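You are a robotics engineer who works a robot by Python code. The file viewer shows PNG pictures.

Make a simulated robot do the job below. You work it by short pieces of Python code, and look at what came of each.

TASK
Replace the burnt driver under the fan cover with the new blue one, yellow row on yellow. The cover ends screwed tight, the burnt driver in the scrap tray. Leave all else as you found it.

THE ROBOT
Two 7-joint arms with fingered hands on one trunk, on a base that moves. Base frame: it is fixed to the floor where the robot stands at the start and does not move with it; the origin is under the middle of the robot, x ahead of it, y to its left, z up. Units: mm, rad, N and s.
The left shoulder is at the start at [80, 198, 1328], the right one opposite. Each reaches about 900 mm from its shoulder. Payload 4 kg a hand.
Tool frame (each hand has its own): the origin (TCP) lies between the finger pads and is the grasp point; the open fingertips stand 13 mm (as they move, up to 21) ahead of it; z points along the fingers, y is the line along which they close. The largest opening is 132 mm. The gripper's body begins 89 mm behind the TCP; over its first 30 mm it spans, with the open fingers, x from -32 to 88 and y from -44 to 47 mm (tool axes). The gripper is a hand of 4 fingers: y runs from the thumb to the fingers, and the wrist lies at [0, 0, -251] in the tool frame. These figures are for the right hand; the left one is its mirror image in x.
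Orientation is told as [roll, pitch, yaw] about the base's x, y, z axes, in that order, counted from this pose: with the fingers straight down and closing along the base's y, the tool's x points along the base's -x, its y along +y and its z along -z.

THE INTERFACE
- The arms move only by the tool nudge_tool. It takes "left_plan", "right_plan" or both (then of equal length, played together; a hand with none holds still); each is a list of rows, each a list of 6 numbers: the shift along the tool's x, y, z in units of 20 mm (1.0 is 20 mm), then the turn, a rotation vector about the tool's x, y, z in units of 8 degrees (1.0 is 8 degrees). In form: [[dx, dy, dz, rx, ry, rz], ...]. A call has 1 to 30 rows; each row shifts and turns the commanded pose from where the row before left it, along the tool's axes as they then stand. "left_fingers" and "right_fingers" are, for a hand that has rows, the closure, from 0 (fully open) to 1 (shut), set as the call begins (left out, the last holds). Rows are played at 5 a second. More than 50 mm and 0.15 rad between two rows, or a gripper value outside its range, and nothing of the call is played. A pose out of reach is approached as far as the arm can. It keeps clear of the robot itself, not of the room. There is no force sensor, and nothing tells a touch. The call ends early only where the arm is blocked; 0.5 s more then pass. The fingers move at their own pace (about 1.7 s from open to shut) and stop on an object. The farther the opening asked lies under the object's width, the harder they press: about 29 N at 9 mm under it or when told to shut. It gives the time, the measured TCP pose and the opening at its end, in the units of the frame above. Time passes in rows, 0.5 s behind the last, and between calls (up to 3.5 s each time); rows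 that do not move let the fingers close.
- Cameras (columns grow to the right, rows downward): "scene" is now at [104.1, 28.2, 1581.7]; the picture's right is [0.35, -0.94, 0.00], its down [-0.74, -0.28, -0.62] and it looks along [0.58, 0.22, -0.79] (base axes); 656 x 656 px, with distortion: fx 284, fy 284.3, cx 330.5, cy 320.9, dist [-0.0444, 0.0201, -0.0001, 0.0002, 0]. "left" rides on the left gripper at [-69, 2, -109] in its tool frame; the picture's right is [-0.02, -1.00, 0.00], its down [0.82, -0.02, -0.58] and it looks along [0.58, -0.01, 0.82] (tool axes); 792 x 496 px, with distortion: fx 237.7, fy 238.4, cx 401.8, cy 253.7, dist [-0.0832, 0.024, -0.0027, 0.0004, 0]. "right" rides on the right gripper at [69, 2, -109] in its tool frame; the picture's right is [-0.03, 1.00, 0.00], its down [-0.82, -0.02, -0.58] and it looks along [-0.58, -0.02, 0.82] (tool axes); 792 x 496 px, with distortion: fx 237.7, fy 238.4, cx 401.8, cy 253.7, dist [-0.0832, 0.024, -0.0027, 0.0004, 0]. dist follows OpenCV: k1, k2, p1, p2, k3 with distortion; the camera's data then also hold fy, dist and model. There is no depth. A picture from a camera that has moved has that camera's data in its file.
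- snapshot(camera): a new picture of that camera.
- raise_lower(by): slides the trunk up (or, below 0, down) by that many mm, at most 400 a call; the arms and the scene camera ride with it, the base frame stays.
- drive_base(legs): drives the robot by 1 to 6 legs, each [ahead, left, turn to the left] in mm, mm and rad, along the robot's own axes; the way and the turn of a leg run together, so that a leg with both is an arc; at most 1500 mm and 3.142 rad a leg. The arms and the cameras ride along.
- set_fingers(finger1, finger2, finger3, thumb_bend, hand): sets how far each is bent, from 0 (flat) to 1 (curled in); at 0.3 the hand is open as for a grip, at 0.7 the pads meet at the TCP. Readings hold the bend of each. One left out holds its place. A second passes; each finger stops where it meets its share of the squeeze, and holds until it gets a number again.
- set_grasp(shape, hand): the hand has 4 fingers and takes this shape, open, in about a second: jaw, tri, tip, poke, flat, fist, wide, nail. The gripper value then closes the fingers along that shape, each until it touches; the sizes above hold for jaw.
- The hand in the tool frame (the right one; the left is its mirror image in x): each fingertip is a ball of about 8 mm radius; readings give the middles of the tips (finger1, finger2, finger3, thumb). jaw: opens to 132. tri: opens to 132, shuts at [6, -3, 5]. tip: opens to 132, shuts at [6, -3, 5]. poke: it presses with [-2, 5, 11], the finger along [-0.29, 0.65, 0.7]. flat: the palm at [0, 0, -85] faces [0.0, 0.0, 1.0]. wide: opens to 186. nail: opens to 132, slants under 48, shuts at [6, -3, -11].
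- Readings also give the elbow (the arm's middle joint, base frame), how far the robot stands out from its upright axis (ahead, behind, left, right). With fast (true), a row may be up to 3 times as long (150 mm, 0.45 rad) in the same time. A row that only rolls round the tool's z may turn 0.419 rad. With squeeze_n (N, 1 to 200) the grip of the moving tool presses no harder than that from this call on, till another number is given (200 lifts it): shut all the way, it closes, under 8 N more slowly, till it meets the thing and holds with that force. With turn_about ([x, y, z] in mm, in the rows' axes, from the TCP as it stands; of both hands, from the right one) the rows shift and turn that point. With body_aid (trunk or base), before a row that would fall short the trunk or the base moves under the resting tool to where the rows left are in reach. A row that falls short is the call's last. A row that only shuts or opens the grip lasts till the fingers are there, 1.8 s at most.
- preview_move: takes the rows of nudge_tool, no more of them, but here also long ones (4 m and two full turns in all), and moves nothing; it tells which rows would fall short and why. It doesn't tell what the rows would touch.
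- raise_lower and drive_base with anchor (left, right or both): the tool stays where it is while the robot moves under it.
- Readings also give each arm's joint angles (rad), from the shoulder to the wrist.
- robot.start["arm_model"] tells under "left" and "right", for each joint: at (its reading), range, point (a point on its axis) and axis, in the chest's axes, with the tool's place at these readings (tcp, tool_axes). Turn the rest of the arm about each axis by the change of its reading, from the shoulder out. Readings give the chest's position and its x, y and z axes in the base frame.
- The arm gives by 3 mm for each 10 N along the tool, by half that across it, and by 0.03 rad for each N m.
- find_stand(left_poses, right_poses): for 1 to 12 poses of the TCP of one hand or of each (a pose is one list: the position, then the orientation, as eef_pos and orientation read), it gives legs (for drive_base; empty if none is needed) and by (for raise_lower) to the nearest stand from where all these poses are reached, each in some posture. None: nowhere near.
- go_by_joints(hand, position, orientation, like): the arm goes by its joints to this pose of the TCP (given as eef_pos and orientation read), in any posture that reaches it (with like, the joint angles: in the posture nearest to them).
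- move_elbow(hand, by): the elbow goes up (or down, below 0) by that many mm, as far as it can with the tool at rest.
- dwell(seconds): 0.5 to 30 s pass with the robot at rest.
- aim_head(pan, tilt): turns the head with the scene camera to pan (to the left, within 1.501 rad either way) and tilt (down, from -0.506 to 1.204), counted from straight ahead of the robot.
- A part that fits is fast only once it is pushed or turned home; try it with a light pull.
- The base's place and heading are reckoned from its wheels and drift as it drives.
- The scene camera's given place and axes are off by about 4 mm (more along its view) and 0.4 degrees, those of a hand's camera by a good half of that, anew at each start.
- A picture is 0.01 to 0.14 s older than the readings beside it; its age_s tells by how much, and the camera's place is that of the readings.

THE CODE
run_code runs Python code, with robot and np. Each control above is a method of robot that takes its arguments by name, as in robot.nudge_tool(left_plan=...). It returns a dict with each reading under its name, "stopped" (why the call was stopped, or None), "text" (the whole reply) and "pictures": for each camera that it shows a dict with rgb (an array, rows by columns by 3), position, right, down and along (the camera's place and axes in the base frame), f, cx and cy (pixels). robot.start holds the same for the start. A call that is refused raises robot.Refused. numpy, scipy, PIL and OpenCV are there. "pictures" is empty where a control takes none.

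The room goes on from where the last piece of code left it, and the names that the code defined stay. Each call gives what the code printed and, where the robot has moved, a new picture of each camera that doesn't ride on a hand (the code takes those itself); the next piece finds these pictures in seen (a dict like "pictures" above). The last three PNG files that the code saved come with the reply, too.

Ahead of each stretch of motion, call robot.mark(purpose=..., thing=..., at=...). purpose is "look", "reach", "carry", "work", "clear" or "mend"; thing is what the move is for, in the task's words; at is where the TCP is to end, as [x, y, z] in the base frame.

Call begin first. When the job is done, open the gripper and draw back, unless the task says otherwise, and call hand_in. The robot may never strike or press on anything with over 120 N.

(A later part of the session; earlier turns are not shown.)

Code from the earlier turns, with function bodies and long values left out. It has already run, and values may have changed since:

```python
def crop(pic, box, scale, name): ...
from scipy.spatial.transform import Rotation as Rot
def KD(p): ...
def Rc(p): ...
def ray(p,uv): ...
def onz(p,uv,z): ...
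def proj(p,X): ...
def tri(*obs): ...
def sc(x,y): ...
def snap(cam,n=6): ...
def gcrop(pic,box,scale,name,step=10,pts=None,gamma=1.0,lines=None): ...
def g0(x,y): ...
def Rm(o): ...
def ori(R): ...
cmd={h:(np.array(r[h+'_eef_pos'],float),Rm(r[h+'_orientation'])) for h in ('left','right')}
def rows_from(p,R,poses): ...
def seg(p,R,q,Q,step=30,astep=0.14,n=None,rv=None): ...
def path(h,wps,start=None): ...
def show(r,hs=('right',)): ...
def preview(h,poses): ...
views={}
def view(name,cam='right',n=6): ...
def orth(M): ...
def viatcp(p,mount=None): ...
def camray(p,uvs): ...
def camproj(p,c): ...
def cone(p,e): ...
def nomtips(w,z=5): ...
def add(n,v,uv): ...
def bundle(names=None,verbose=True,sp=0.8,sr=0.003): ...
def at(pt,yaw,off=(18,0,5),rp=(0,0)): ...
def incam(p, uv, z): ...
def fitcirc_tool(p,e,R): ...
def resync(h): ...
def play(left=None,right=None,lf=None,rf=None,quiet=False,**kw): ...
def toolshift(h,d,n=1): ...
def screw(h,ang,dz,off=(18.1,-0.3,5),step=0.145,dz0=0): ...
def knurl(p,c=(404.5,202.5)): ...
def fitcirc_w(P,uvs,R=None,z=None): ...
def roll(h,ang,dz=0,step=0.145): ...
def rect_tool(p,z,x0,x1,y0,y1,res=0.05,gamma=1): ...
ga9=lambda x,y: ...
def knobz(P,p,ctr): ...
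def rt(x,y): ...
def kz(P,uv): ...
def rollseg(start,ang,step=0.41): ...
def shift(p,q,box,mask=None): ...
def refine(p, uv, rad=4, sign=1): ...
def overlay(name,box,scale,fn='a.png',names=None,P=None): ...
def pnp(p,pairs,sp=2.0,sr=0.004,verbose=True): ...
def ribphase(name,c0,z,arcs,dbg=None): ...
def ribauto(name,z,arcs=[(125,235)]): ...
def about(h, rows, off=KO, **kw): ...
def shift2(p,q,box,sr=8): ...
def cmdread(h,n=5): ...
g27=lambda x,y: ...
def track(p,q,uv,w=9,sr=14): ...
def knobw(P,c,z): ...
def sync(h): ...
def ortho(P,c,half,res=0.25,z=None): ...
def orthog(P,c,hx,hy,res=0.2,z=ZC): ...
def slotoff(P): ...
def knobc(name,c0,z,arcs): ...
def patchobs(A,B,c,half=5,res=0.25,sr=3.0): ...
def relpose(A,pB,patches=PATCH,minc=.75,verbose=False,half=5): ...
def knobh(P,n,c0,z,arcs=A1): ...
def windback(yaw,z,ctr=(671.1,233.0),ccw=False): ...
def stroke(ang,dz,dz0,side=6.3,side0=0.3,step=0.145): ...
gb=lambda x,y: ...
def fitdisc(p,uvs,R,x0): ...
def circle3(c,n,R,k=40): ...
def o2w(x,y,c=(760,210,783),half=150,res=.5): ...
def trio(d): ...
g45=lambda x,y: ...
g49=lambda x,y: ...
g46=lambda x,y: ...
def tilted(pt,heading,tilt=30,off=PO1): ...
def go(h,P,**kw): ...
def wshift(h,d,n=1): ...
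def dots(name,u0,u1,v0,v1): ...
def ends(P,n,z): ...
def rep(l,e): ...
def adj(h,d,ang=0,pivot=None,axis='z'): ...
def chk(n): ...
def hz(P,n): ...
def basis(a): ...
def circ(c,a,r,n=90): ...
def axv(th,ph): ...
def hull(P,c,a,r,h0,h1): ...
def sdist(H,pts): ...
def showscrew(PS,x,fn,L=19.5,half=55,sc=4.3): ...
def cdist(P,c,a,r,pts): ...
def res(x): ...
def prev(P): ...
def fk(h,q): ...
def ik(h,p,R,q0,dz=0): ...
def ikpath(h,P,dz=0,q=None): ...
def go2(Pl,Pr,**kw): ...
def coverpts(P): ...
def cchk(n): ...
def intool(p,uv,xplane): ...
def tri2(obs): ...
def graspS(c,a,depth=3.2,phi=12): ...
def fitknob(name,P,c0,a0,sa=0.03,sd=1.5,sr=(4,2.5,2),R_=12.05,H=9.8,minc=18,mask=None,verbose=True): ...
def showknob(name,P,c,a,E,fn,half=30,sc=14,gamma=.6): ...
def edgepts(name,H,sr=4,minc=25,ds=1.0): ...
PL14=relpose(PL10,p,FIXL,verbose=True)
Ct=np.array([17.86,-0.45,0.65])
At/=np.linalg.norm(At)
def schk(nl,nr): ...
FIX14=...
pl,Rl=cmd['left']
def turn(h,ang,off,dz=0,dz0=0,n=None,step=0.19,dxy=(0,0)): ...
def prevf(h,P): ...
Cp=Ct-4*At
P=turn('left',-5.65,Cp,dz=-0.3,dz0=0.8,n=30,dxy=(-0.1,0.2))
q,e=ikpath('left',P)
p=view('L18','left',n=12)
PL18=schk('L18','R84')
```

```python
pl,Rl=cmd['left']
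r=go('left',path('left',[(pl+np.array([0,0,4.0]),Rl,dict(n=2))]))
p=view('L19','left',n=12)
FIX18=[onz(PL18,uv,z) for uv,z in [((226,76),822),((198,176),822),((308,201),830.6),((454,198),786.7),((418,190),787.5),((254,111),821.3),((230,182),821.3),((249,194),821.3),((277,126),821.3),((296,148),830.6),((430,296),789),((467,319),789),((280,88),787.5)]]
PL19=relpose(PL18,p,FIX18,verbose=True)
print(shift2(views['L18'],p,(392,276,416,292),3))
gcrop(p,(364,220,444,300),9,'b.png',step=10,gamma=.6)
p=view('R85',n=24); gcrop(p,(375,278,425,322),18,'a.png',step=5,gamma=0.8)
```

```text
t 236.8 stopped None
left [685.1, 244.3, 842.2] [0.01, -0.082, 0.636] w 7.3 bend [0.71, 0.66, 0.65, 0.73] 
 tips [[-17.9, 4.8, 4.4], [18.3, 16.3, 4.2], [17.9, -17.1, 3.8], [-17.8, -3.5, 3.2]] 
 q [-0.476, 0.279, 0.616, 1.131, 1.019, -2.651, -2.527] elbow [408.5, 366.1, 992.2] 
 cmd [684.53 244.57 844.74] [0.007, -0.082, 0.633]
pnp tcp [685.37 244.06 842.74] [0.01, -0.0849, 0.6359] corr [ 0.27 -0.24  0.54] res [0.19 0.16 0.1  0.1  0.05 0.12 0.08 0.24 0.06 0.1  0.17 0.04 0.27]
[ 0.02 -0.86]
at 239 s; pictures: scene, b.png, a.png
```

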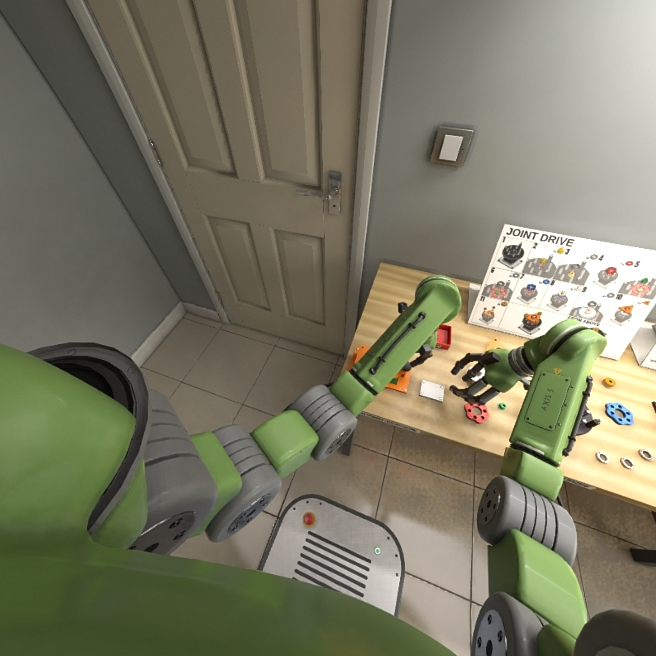

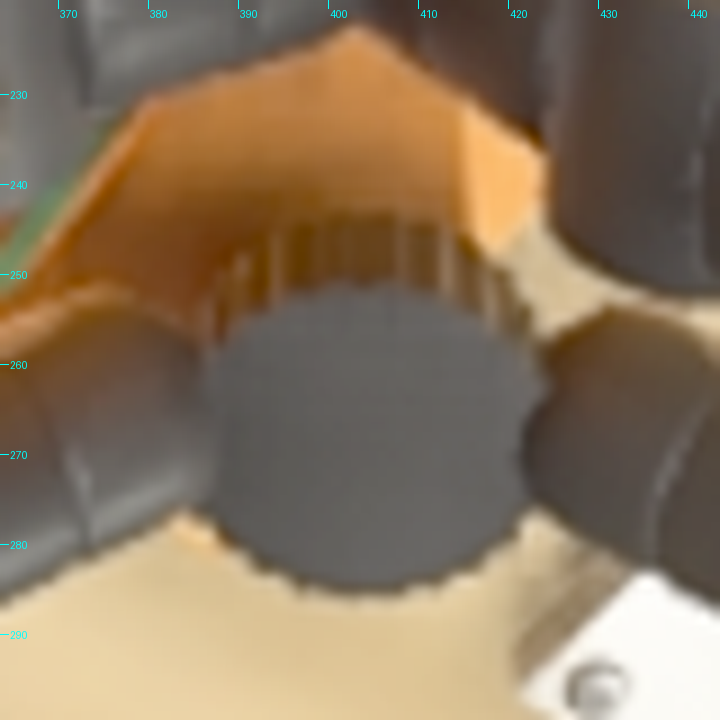

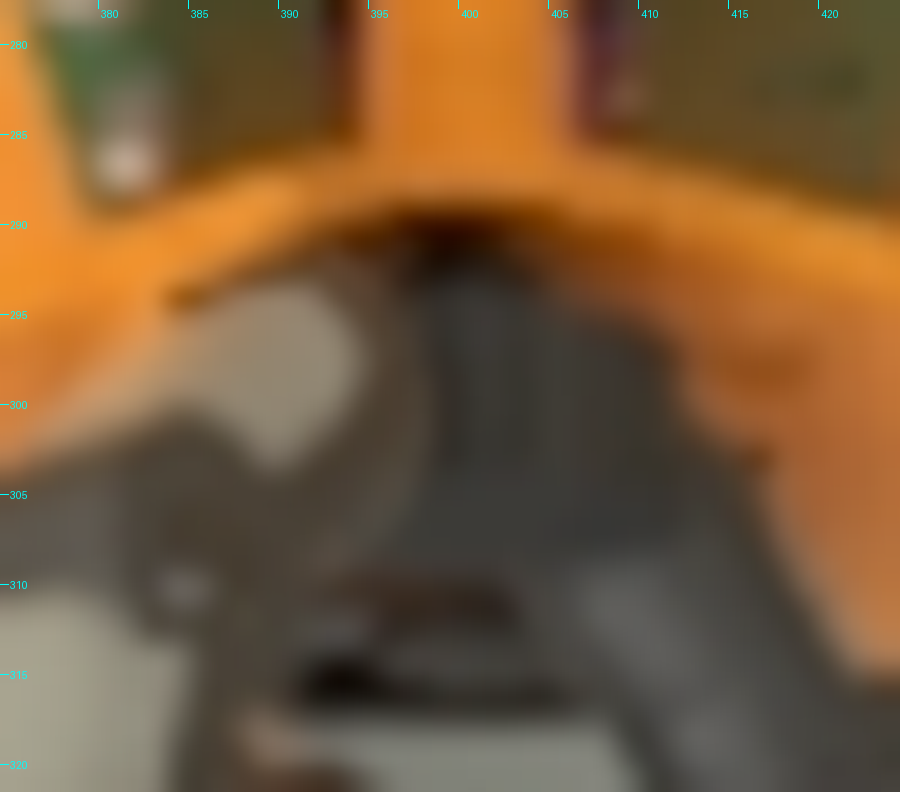

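```python
pl,Rl=cmd['left']
r=go('left',path('left',[(pl+np.array([0,0,1.8]),Rl,dict(n=1))]))
p=view('L20','left',n=12)
PL20=relpose(PL18,p,FIX18,verbose=True)
print(shift2(views['L18'],p,(392,276,416,292),3))
gcrop(p,(364,220,444,300),9,'b.png',step=10,gamma=.6)
```

```text
t 242.1 stopped None
left [684.3, 243.9, 842.0] [0.008, -0.088, 0.633] w 7.2 bend [0.71, 0.65, 0.65, 0.73] 
 tips [[-17.9, 4.8, 4.4], [18.3, 16.3, 4.2], [17.9, -17.1, 3.8], [-17.8, -3.5, 3.2]] 
 q [-0.478, 0.278, 0.618, 1.134, 1.016, -2.651, -2.525] elbow [408.5, 366.1, 992.2] 
 cmd [684.53 244.57 846.54] [0.007, -0.082, 0.633]
pnp tcp [685.42 244.04 843.36] [0.0089, -0.0889, 0.6354] corr [1.12 0.14 1.36] res [0.32 0.05 0.23 0.08 0.06 0.07 0.1  0.21 0.21 0.05 0.07 0.18 0.35]
[-0.04 -1.18]
at 243 s; pictures: scene, b.png
```

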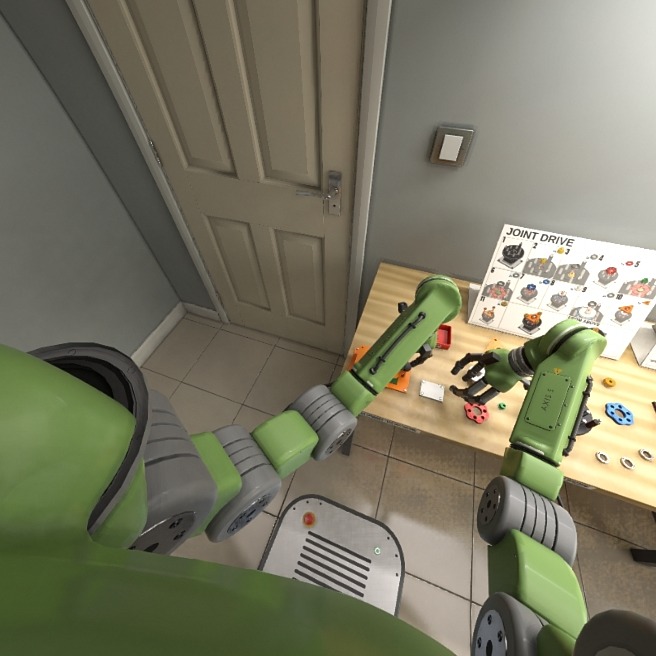

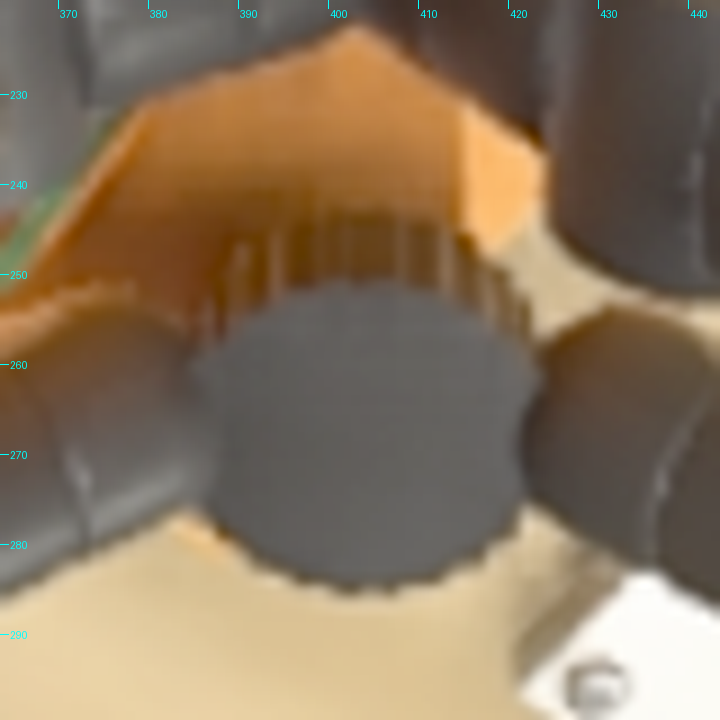

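```python
AX=np.array([670.5,233.6]); K1=np.array([-18.,0,4.3]); K2=np.array([18.,0,4.3])
def kpose(yaw,zp,off=K1,pitch=0.08,ax=None):
    ax=AX if ax is None else ax; R=Rm([0,pitch,yaw]); return np.array([ax[0],ax[1],zp])-R@off,R
def rewind(yaw1,z1,off0,off1=K1,pitch1=0.08,lift=11,hold=1,step=0.32):
    p,R=cmd['left']; r0,pitch0,yaw0=ori(R); tot=(yaw1-yaw0)%(2*np.pi); c0=p+R@off0; n=int(np.ceil(tot/step)); P=[(p+[0,0,1.0],R)]*hold
    P.append((p+[0,0,lift*.6],R))
    sm=lambda t:(lambda t:t*t*(3-2*t))(np.clip(t,0,1))
    for i in range(1,n+1):
        t=i/n; k=sm((i-1)/7); z=z1+lift+(c0[2]-z1)*(1-sm(i/4))-lift*.25*(i==1)-lift*.6*sm((i-(n-2))/2)
        Q=Rm([r0*(1-k),pitch0+(pitch1-pitch0)*k,yaw0+tot*t]); c=np.r_[c0[:2]+(AX-c0[:2])*k,z]
        P.append((c-Q@(off0+(off1-off0)*k),Q))
    P.append(kpose(yaw1,z1,off1,pitch1)); return P
P=rewind(0.0,836.4,K2)
for p_,R_ in P: print(np.round(p_,1),np.round([ (p_+R_@np.array(t))[2]-8 for t in [(18,23,5),(-18,23,5)]],1))
print(prevf('left',P))
```

```text
[684.5 244.6 847.5] [833.2 836.2]
[684.5 244.6 853.1] [838.8 841.8]
[680.6 248.4 854.1] [839.8 842.7]
[675.1 249.1 855. ] [840.9 843.5]
[670.3 244.7 852.9] [839.2 840.9]
[669.2 237.5 851.8] [838.5 839.2]
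[672.7 230.8 851.8] [839.1 838.5]
[679.1 227.5 852.2] [840.1 838.4]
[685.4 228.8 852.8] [841.1 838.6]
[688.1 233.6 853.1] [841.6 838.7]
[687.2 239.1 853.1] [841.6 838.7]
[684.7 244.  853.1] [841.6 838.7]
[680.8 247.9 853.1] [841.6 838.7]
[675.9 250.3 853.1] [841.6 838.7]
[670.5 251.2 853.1] [841.6 838.7]
[665.  250.3 853.1] [841.6 838.7]
[660.1 247.8 853.1] [841.6 838.7]
[656.3 243.9 853.1] [841.6 838.7]
[653.8 239.  849.8] [838.3 835.4]
[652.9 233.6 846.5] [835.  832.1]
[652.9 233.6 842.1] [830.6 827.7]
every row is in reach
left fingertips at the last pose, as now bent (base frame): [[671.0, 238.0, 836.0], [635.0, 249.0, 838.0], [635.0, 216.0, 838.0], [671.0, 229.0, 837.0]]
at 245 s; pictures: scene
```

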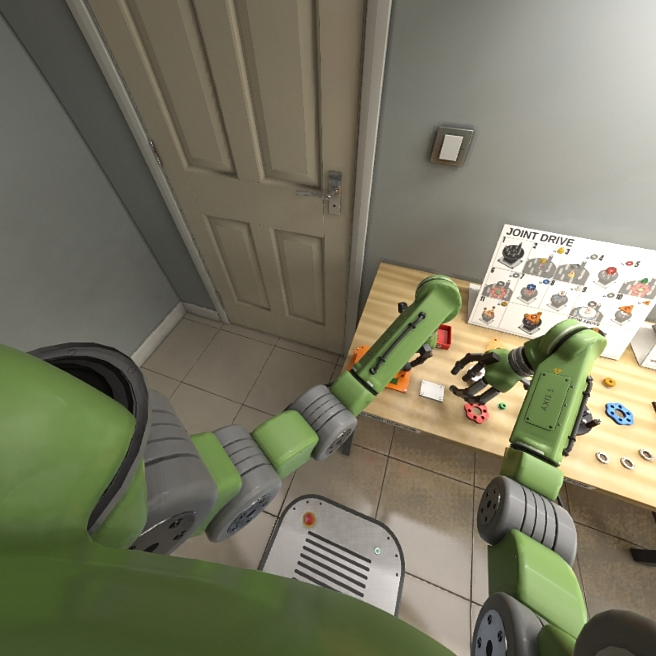

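```python
P[0]=cmd['left']
robot.mark(purpose="reach",thing="cover screw",at=[float(v) for v in P[-1][0]])
r=play(left=P,lf=0.75,fast=True)
def kchk(nl,nr=None,ztop=839.3,mask=None):
    p=view(nl,'left',n=12); P=relpose(PL14,p,FIX14+FIX18,verbose=True)
    c,a,E=fitknob(nl,P,np.array([671.0,233.3,ztop]),np.array([0,0,1.]),minc=6,sd=1.0,sa=.002,mask=mask)
    showknob(nl,P,c,a,E,'b.png',half=55,sc=8)
    if nr: p=view(nr,n=24); gcrop(p,(375,278,425,322),18,'a.png',step=5,gamma=0.6)
    return P,c
PL21,c=kchk('L21','R86')
gcrop(views['L21'],(100,40,600,360),2,'c.png',step=40,gamma=0.8)
```

```text
t 249.8 stopped None
left [652.5, 233.9, 841.2] [0.003, 0.082, 0.005] w 32.1 bend [0.6, 0.6, 0.6, 0.6] 
 tips [[-18.9, 24.2, 4.5], [18.1, 25.0, 5.2], [18.4, -24.6, 5.1], [-17.7, -23.9, 5.2]] 
 q [-0.468, 0.087, 1.381, 0.248, 0.838, -2.241, 2.857] elbow [395.3, 372.3, 1085.8] 
 cmd [652.9  233.6  842.12] [0.0, 0.08, 0.0]
pnp tcp [653.13 232.92 841.04] [0.0037, 0.0839, 0.0092] corr [ 0.63 -0.98 -0.16] res [0.2  0.44 0.17 0.15 0.39 0.5  0.27 0.33 0.28 0.21 0.18 0.24 0.32 0.2  0.09 0.25 0.16]
L21 n 162 rms 0.48 c [671.45 232.59 839.82] a [ 0. -0.  1.] tool c [-18.35  -0.49  -0.33] tool a [ 0.08  0.   -1.  ]
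at 250 s; pictures: scene, b.png, a.png, c.png
```

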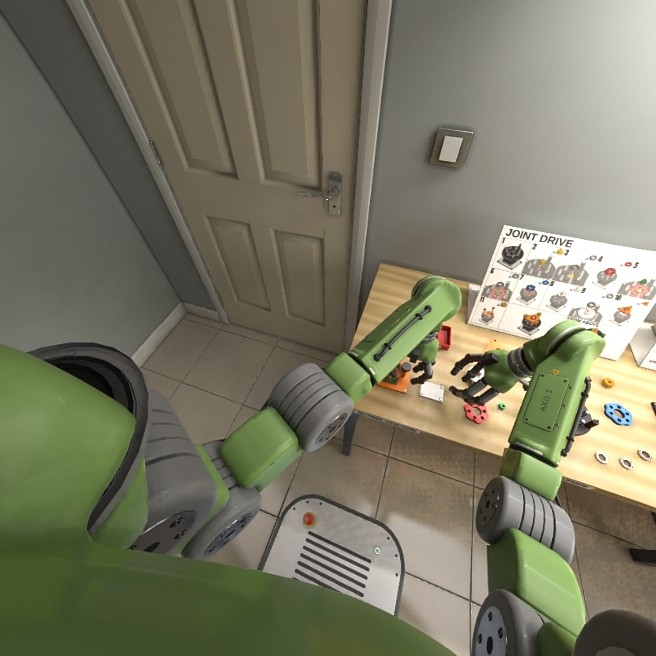

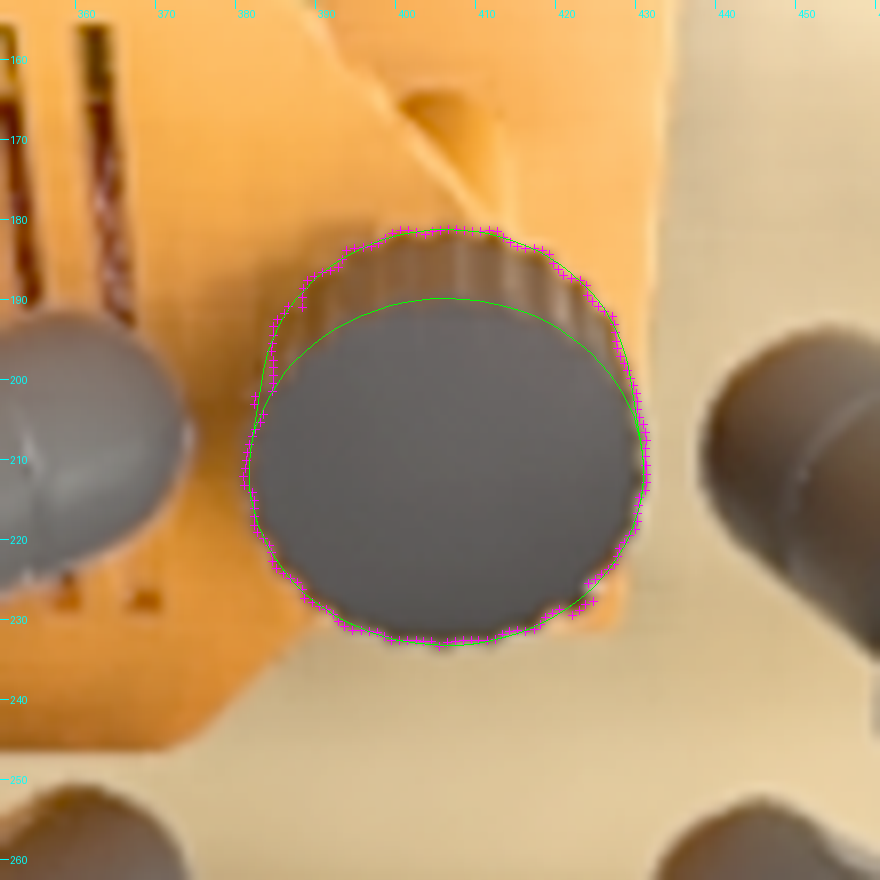

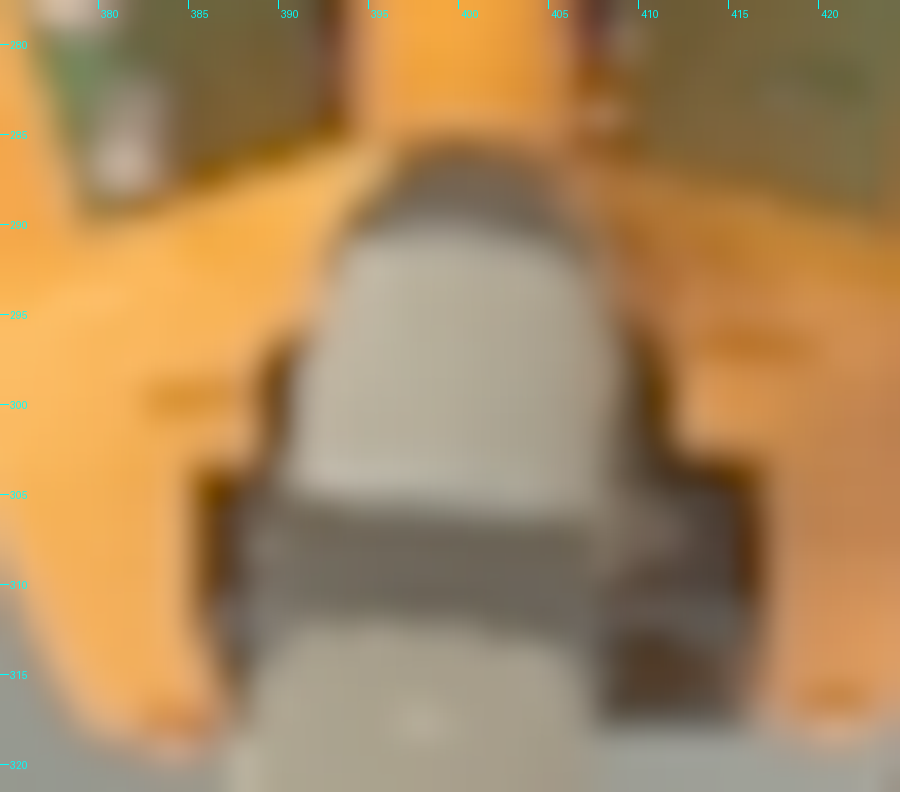

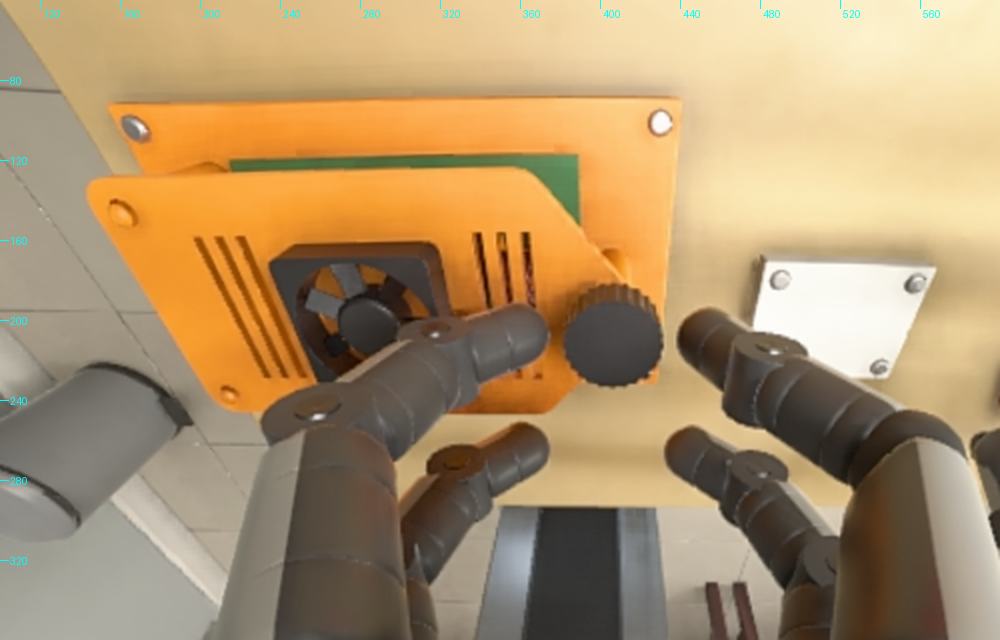

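```python
pl,Rl=cmd['left']
r=go('left',[(pl+np.array([0.2,-0.3,0.4]),Rl)]*3,lf=1.0)
PL22,c=kchk('L22',mask=lambda u,v:abs(u-406)<18)
```

```text
t 251.3 stopped None
left [653.4, 234.0, 842.1] [0.005, 0.079, 0.003] w 12.6 bend [0.64, 0.7, 0.7, 0.64] 
 tips [[-18.0, 18.9, 5.1], [17.6, 6.9, 5.6], [18.5, -5.6, 5.8], [-17.5, -19.2, 6.1]] 
 q [-0.468, 0.087, 1.382, 0.248, 0.838, -2.241, 2.854] elbow [395.3, 372.3, 1085.8] 
 cmd [653.1  233.3  842.52] [0.0, 0.08, 0.0]
pnp tcp [653.53 233.21 841.57] [0.0023, 0.0831, 0.0054] corr [ 0.13 -0.79 -0.53] res [0.28 0.37 0.95 0.28 0.73 0.27 0.52 0.16 0.31 0.37 0.25 0.31 0.13 0.31 0.29 0.22 0.25 0.28]
L22 n 80 rms 0.42 c [671.39 232.77 839.64] a [-0.  0.  1.] tool c [-17.96  -0.54   0.44] tool a [ 0.08  0.   -1.  ]
at 251 s; pictures: scene, b.png
```

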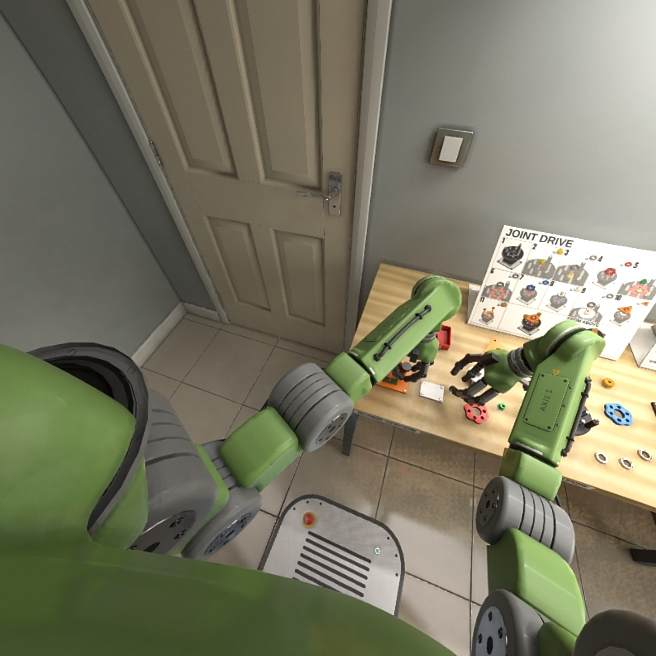

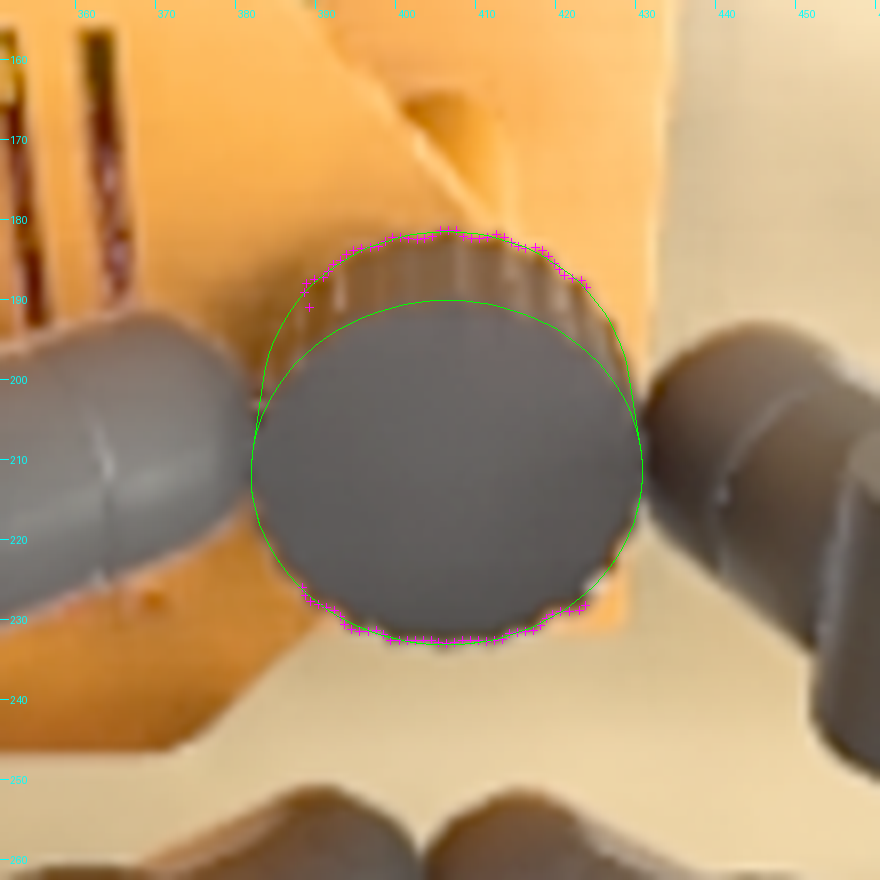

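```python
KC=np.array([-17.9,-0.4,4.3])
def dostroke(ang=-5.75,dz=-0.7,n=30):
    P=turn('left',ang,KC,dz=dz,n=n); t=prevf('left',P)
    if not t.startswith('every row'): print('NOT PLAYED',t); return None
    robot.mark(purpose="work",thing="cover screw",at=[float(v) for v in P[-1][0]])
    return play(left=P,fast=True)
r=dostroke()
PL23,c=kchk('L23',ztop=838.8,mask=lambda u,v:abs(u-406)<18)
gcrop(views['L23'],(100,20,600,340),2,'c.png',step=40,gamma=0.8)
```

```text
t 257.8 stopped None
left [656.1, 224.4, 840.4] [-0.004, 0.082, 0.533] w 13.3 bend [0.65, 0.72, 0.72, 0.64] 
 tips [[-17.6, 17.1, 4.1], [18.0, 4.9, 2.9], [18.1, -5.3, 3.9], [-17.4, -16.5, 4.9]] 
 q [-0.464, 0.236, 0.721, 1.028, 1.243, -2.721, -2.513] elbow [409.0, 368.5, 1003.2] 
 cmd [655.33 224.35 841.82] [0.0, 0.08, 0.533]
pnp tcp [656.82 224.54 840.06] [-0.0038, 0.0765, 0.5342] corr [ 0.72  0.14 -0.34] res [0.44 0.94 0.2  0.42 0.63 0.7  0.37 0.45 0.1  0.52]
L23 n 79 rms 0.35 c [671.37 233.33 839.53] a [-0. -0.  1.] tool c [-16.99   0.16  -0.77] tool a [ 0.08 -0.   -1.  ]
at 258 s; pictures: scene, b.png, c.png
```

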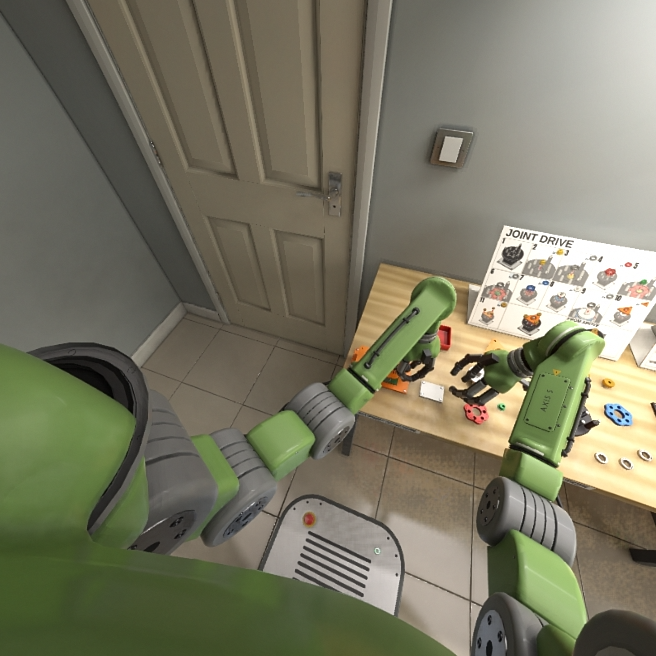

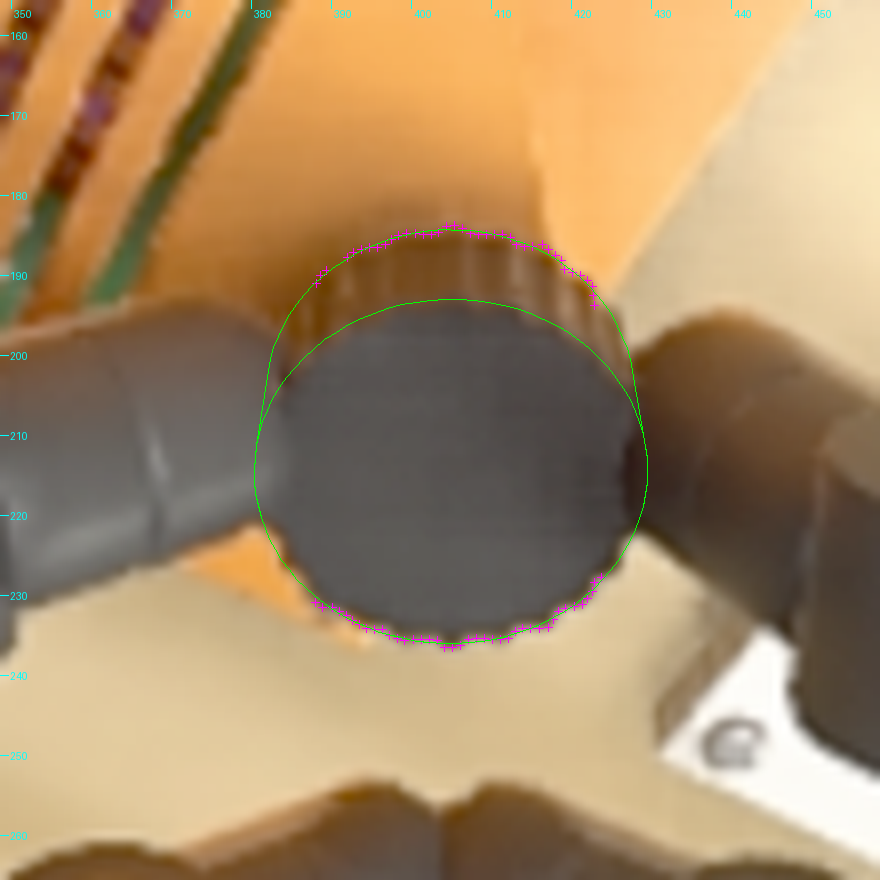

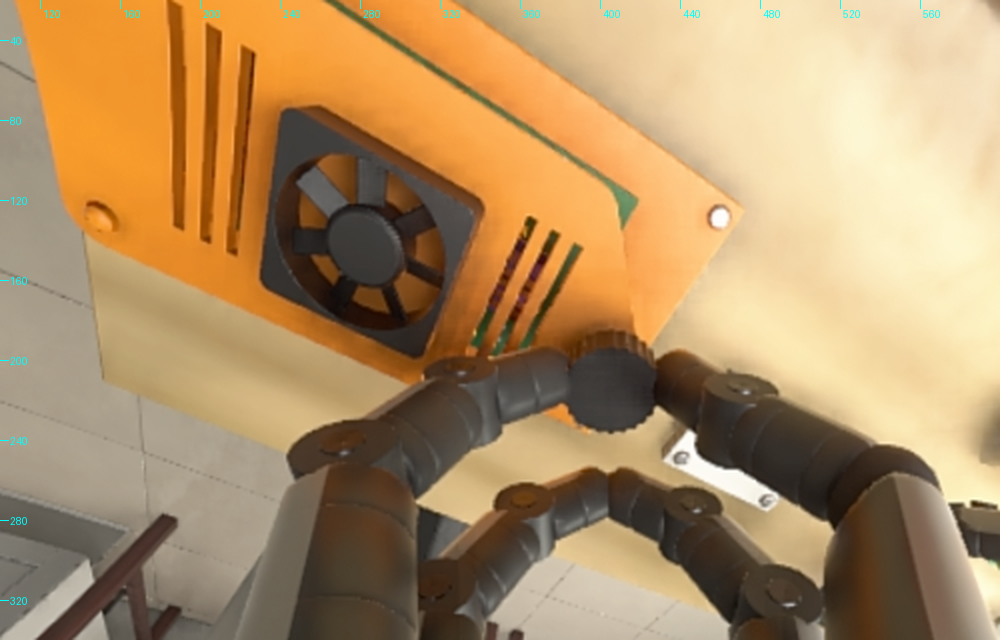

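```python
AX=np.array([670.75,233.35])
def rewind2(yaw1,z1,lift=8,step=0.32):
    p,R=cmd['left']; r0,pitch0,yaw0=ori(R); tot=(yaw1-yaw0)%(2*np.pi); c0=p+R@K1; n=int(np.ceil(tot/step)); P=[(p,R)]
    sm=lambda t:(lambda t:t*t*(3-2*t))(np.clip(t,0,1))
    for i in range(1,n+1):
        t=i/n; z=c0[2]+(z1-c0[2])*t+lift*sm(i/2.5)*sm((n-i)/2.5)
        Q=Rm([0,pitch0,yaw0+tot*t]); P.append((np.r_[c0[:2]+(AX-c0[:2])*t,z]-Q@K1,Q))
    return P
def dorewind(yaw1,z1):
    P=rewind2(yaw1,z1); t=prevf('left',P)
    if not t.startswith('every row'): print('NOT PLAYED',t); return None
    robot.mark(purpose="reach",thing="cover screw",at=[float(v) for v in P[-1][0]])
    return play(left=P,lf=0.75,fast=True)
r=dorewind(0.0,836.5)
FIX21=[onz(PL21,uv,z) for uv,z in [((167.5,144),786.7),((429.5,101),786.7),((216,120),787.5),((388,117.5),787.5),((161,146),822),((214,237),822),((198,159),821.3),((219,159),821.3),((338,157),821.3),((363,157),821.3),((238,171),830.6),((318,168),830.6),((490,179.5),789),((557.5,182),789),((539,223),789),((440,89),785),((247,228),821.3)]]
def hchk(nl,zguess,nr=None,mask=None):
    p=view(nl,'left',n=16); P=relpose(PL21,p,FIX21,verbose=True)
    c,a,E=fitknob(nl,P,np.array([671.3,232.7,zguess]),np.array([0,0,1.]),minc=6,sd=0.1,sa=.002,mask=mask)
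    o=P['position']; d=c-o; X=o+d*(671.2-o[0])/d[0]; print('on axis x=671.2:',np.round(X,2))
    showknob(nl,P,c,a,E,'b.png',half=55,sc=8)
    if nr: p=view(nr,n=24); gcrop(p,(375,278,425,322),18,'a.png',step=5,gamma=0.6)
    return P
c,a,E=fitknob('L21',PL21,np.array([671.3,232.7,839.3]),np.array([0,0,1.]),minc=6,sd=0.1,sa=.002); o=PL21['position']; d=c-o; print('L21',o+d*(671.2-o[0])/d[0])
PL24=hchk('L24',838.6,'R87')
```

```text
t 262.9 stopped None
left [653.9, 232.7, 842.0] [-0.001, 0.078, -0.001] w 32.1 bend [0.6, 0.6, 0.6, 0.61] 
 tips [[-17.9, 24.9, 5.2], [18.3, 23.8, 5.3], [17.1, -23.8, 5.0], [-18.4, -24.2, 5.3]] 
 q [-0.468, 0.094, 1.431, 0.192, 0.834, -2.236, 2.85] elbow [397.2, 371.7, 1086.2] 
 cmd [653.15 233.35 842.22] [0.0, 0.08, -0.0]
L21 n 160 rms 0.49 c [671.25 232.59 839.46] a [ 0. -0.  1.] tool c [-18.18  -0.5    0.05] tool a [ 0.08  0.   -1.  ]
L21 [671.2  232.58 839.38]
pnp tcp [653.64 232.85 841.07] [0.0005, 0.0787, 0.0034] corr [-0.26  0.15 -0.93] res [0.08 0.11 0.04 0.26 0.09 0.12 0.17 0.07 0.05 0.16 0.15 0.21 0.17 0.08 0.23 0.51 0.14]
L24 n 159 rms 0.43 c [671.19 232.64 838.69] a [ 0. -0.  1.] tool c [-17.68  -0.27   1.  ] tool a [ 0.08 -0.   -1.  ]
on axis x=671.2: [671.2  232.64 838.71]
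at 263 s; pictures: scene, b.png, a.png
```

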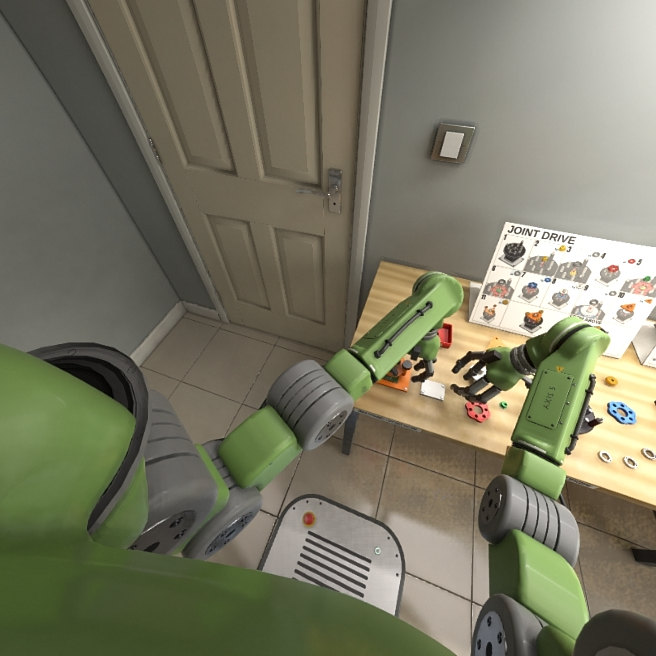

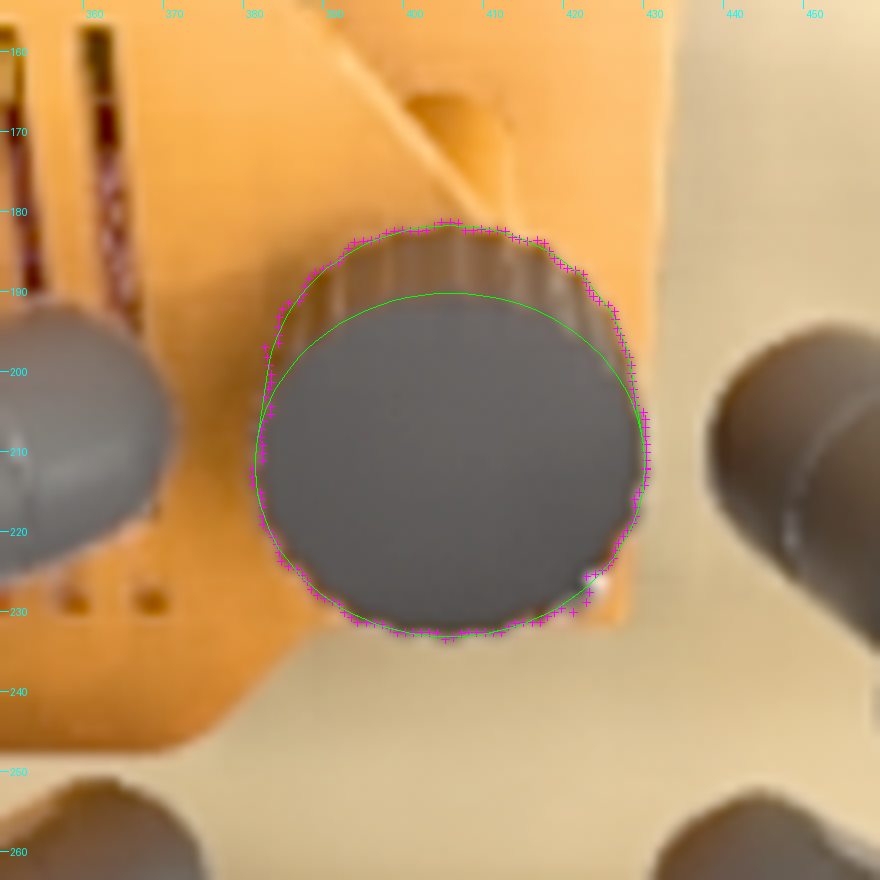

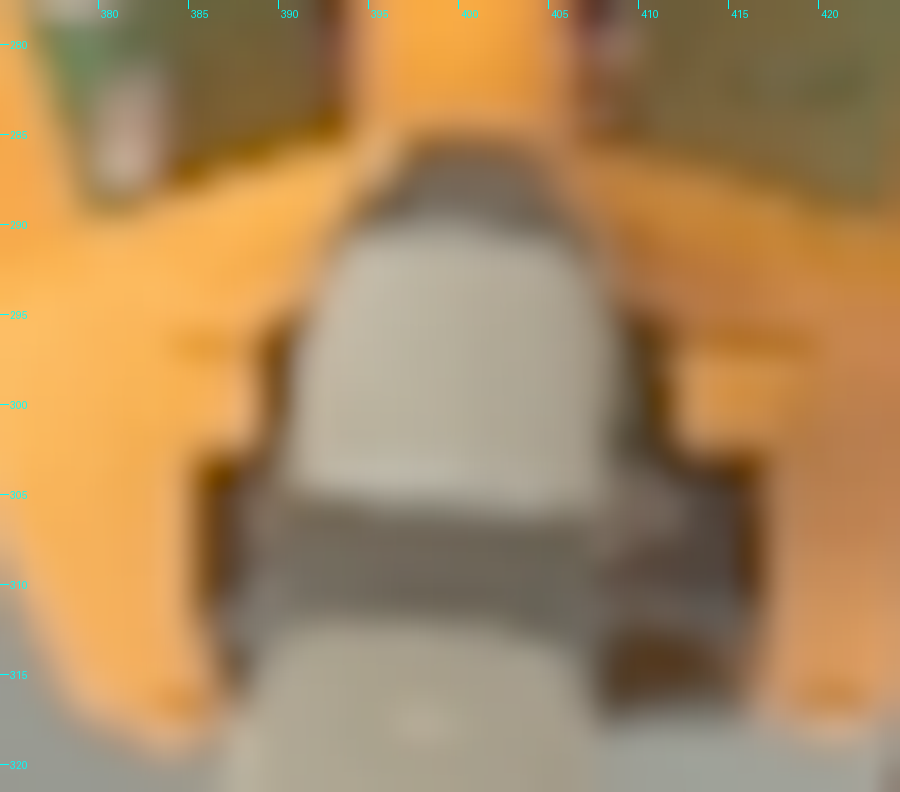

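```python
def grip(d=(0,0,0)):
    pl,Rl=cmd['left']; r=go('left',[(pl+np.array(d,float),Rl)]*3,lf=1.0,quiet=True)
    t=np.array(r['left_fingertips']); print('tips',t.tolist())
    return 15<t[0,1]<21 and -21<t[3,1]<-15
if grip():
    view('L25','left',n=8); r=dostroke()
    PL26,c=kchk('L26',ztop=838.1,mask=lambda u,v:abs(u-406)<18)
```

```text
tips [[-17.8, 18.4, 3.5], [17.5, 6.0, 4.1], [18.1, -5.6, 5.4], [-18.1, -18.4, 5.9]]
t 271.1 stopped None
left [655.9, 223.1, 840.7] [-0.003, 0.079, 0.526] w 14.0 bend [0.65, 0.72, 0.72, 0.63] 
 tips [[-17.9, 17.1, 3.3], [18.1, 4.9, 4.2], [18.2, -5.5, 4.1], [-19.0, -17.0, 3.5]] 
 q [-0.468, 0.197, 0.824, 0.956, 1.223, -2.702, -2.534] elbow [406.0, 368.1, 1005.0] 
 cmd [655.38 224.4  841.52] [-0.0, 0.08, 0.533]
pnp tcp [655.62 224.08 840.06] [-0.0055, 0.074, 0.5308] corr [-0.28  0.98 -0.64] res [0.37 0.6  0.25 0.39 0.57 0.35 0.38 0.17 0.55]
L26 n 76 rms 0.37 c [671.37 233.48 839.07] a [-0. -0.  1.] tool c [-18.37   0.13  -0.37] tool a [ 0.07 -0.01 -1.  ]
at 271 s; pictures: scene, b.png
```

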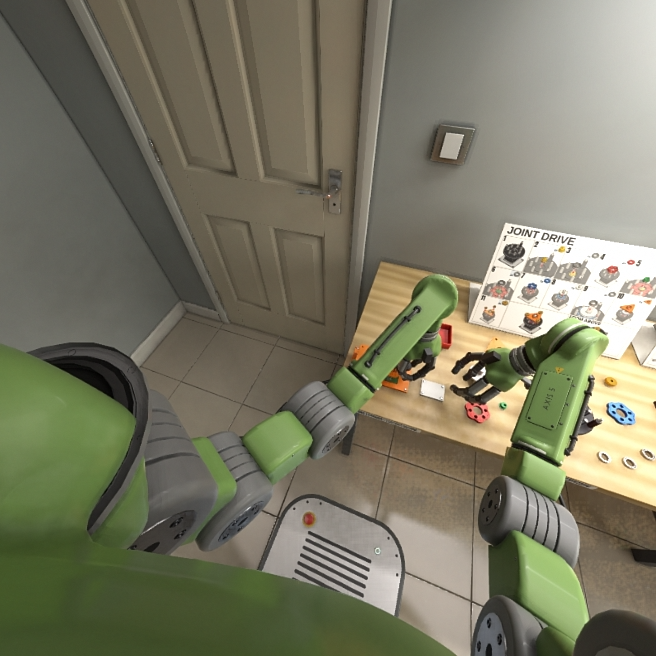

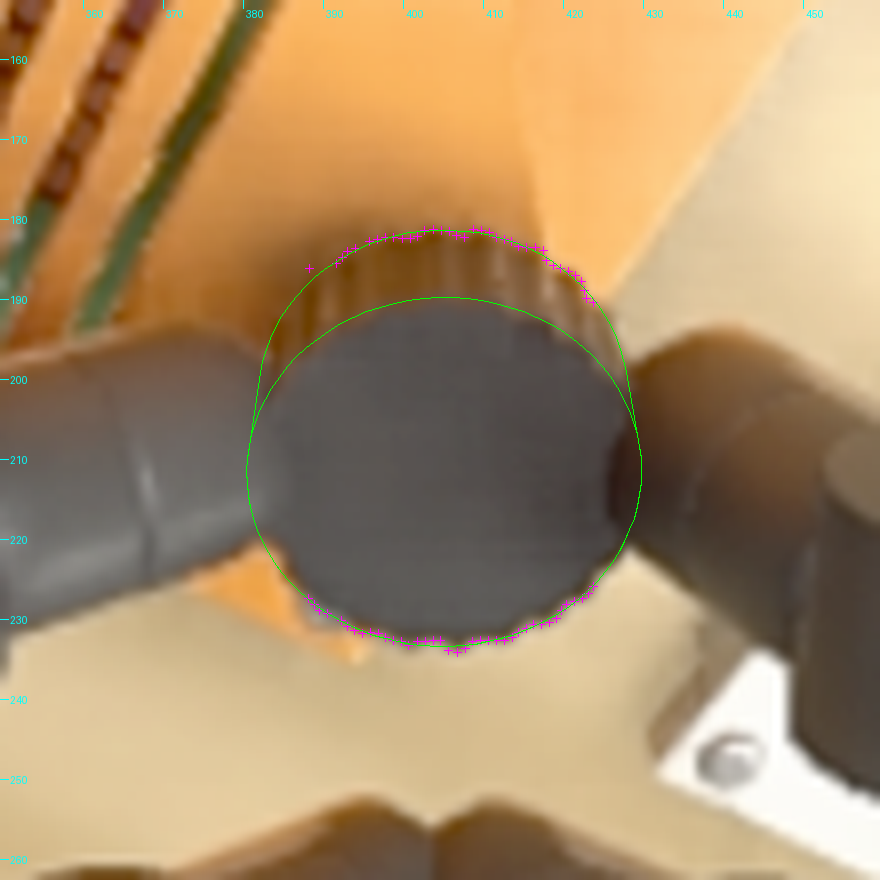

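```python
r=dorewind(0.0,835.9)
PL27=hchk('L27',838.0,'R88')
```

```text
t 276.2 stopped None
left [653.4, 232.0, 839.2] [0.003, 0.077, -0.003] w 34.0 bend [0.6, 0.6, 0.6, 0.59] 
 tips [[-18.2, 25.2, 5.1], [17.7, 24.5, 4.9], [18.4, -23.5, 5.2], [-19.0, -24.7, 4.4]] 
 q [-0.471, 0.094, 1.433, 0.208, 0.852, -2.267, 2.869] elbow [396.1, 374.2, 1078.5] 
 cmd [653.15 233.35 841.62] [0.0, 0.08, -0.0]
pnp tcp [653.09 232.71 839.51] [0.0025, 0.0788, 0.002] corr [-0.31  0.71  0.31] res [0.65 0.1  0.19 0.1  0.12 0.23 0.1  0.11 0.07 0.17 0.18 0.14 0.04 0.03 0.32 0.19 0.86]
L27 n 158 rms 0.45 c [671.26 232.74 838.07] a [-0.  0.  1.] tool c [-18.23  -0.     0.  ] tool a [ 0.08  0.   -1.  ]
on axis x=671.2: [671.2  232.74 837.95]
at 276 s; pictures: scene, b.png, a.png
```

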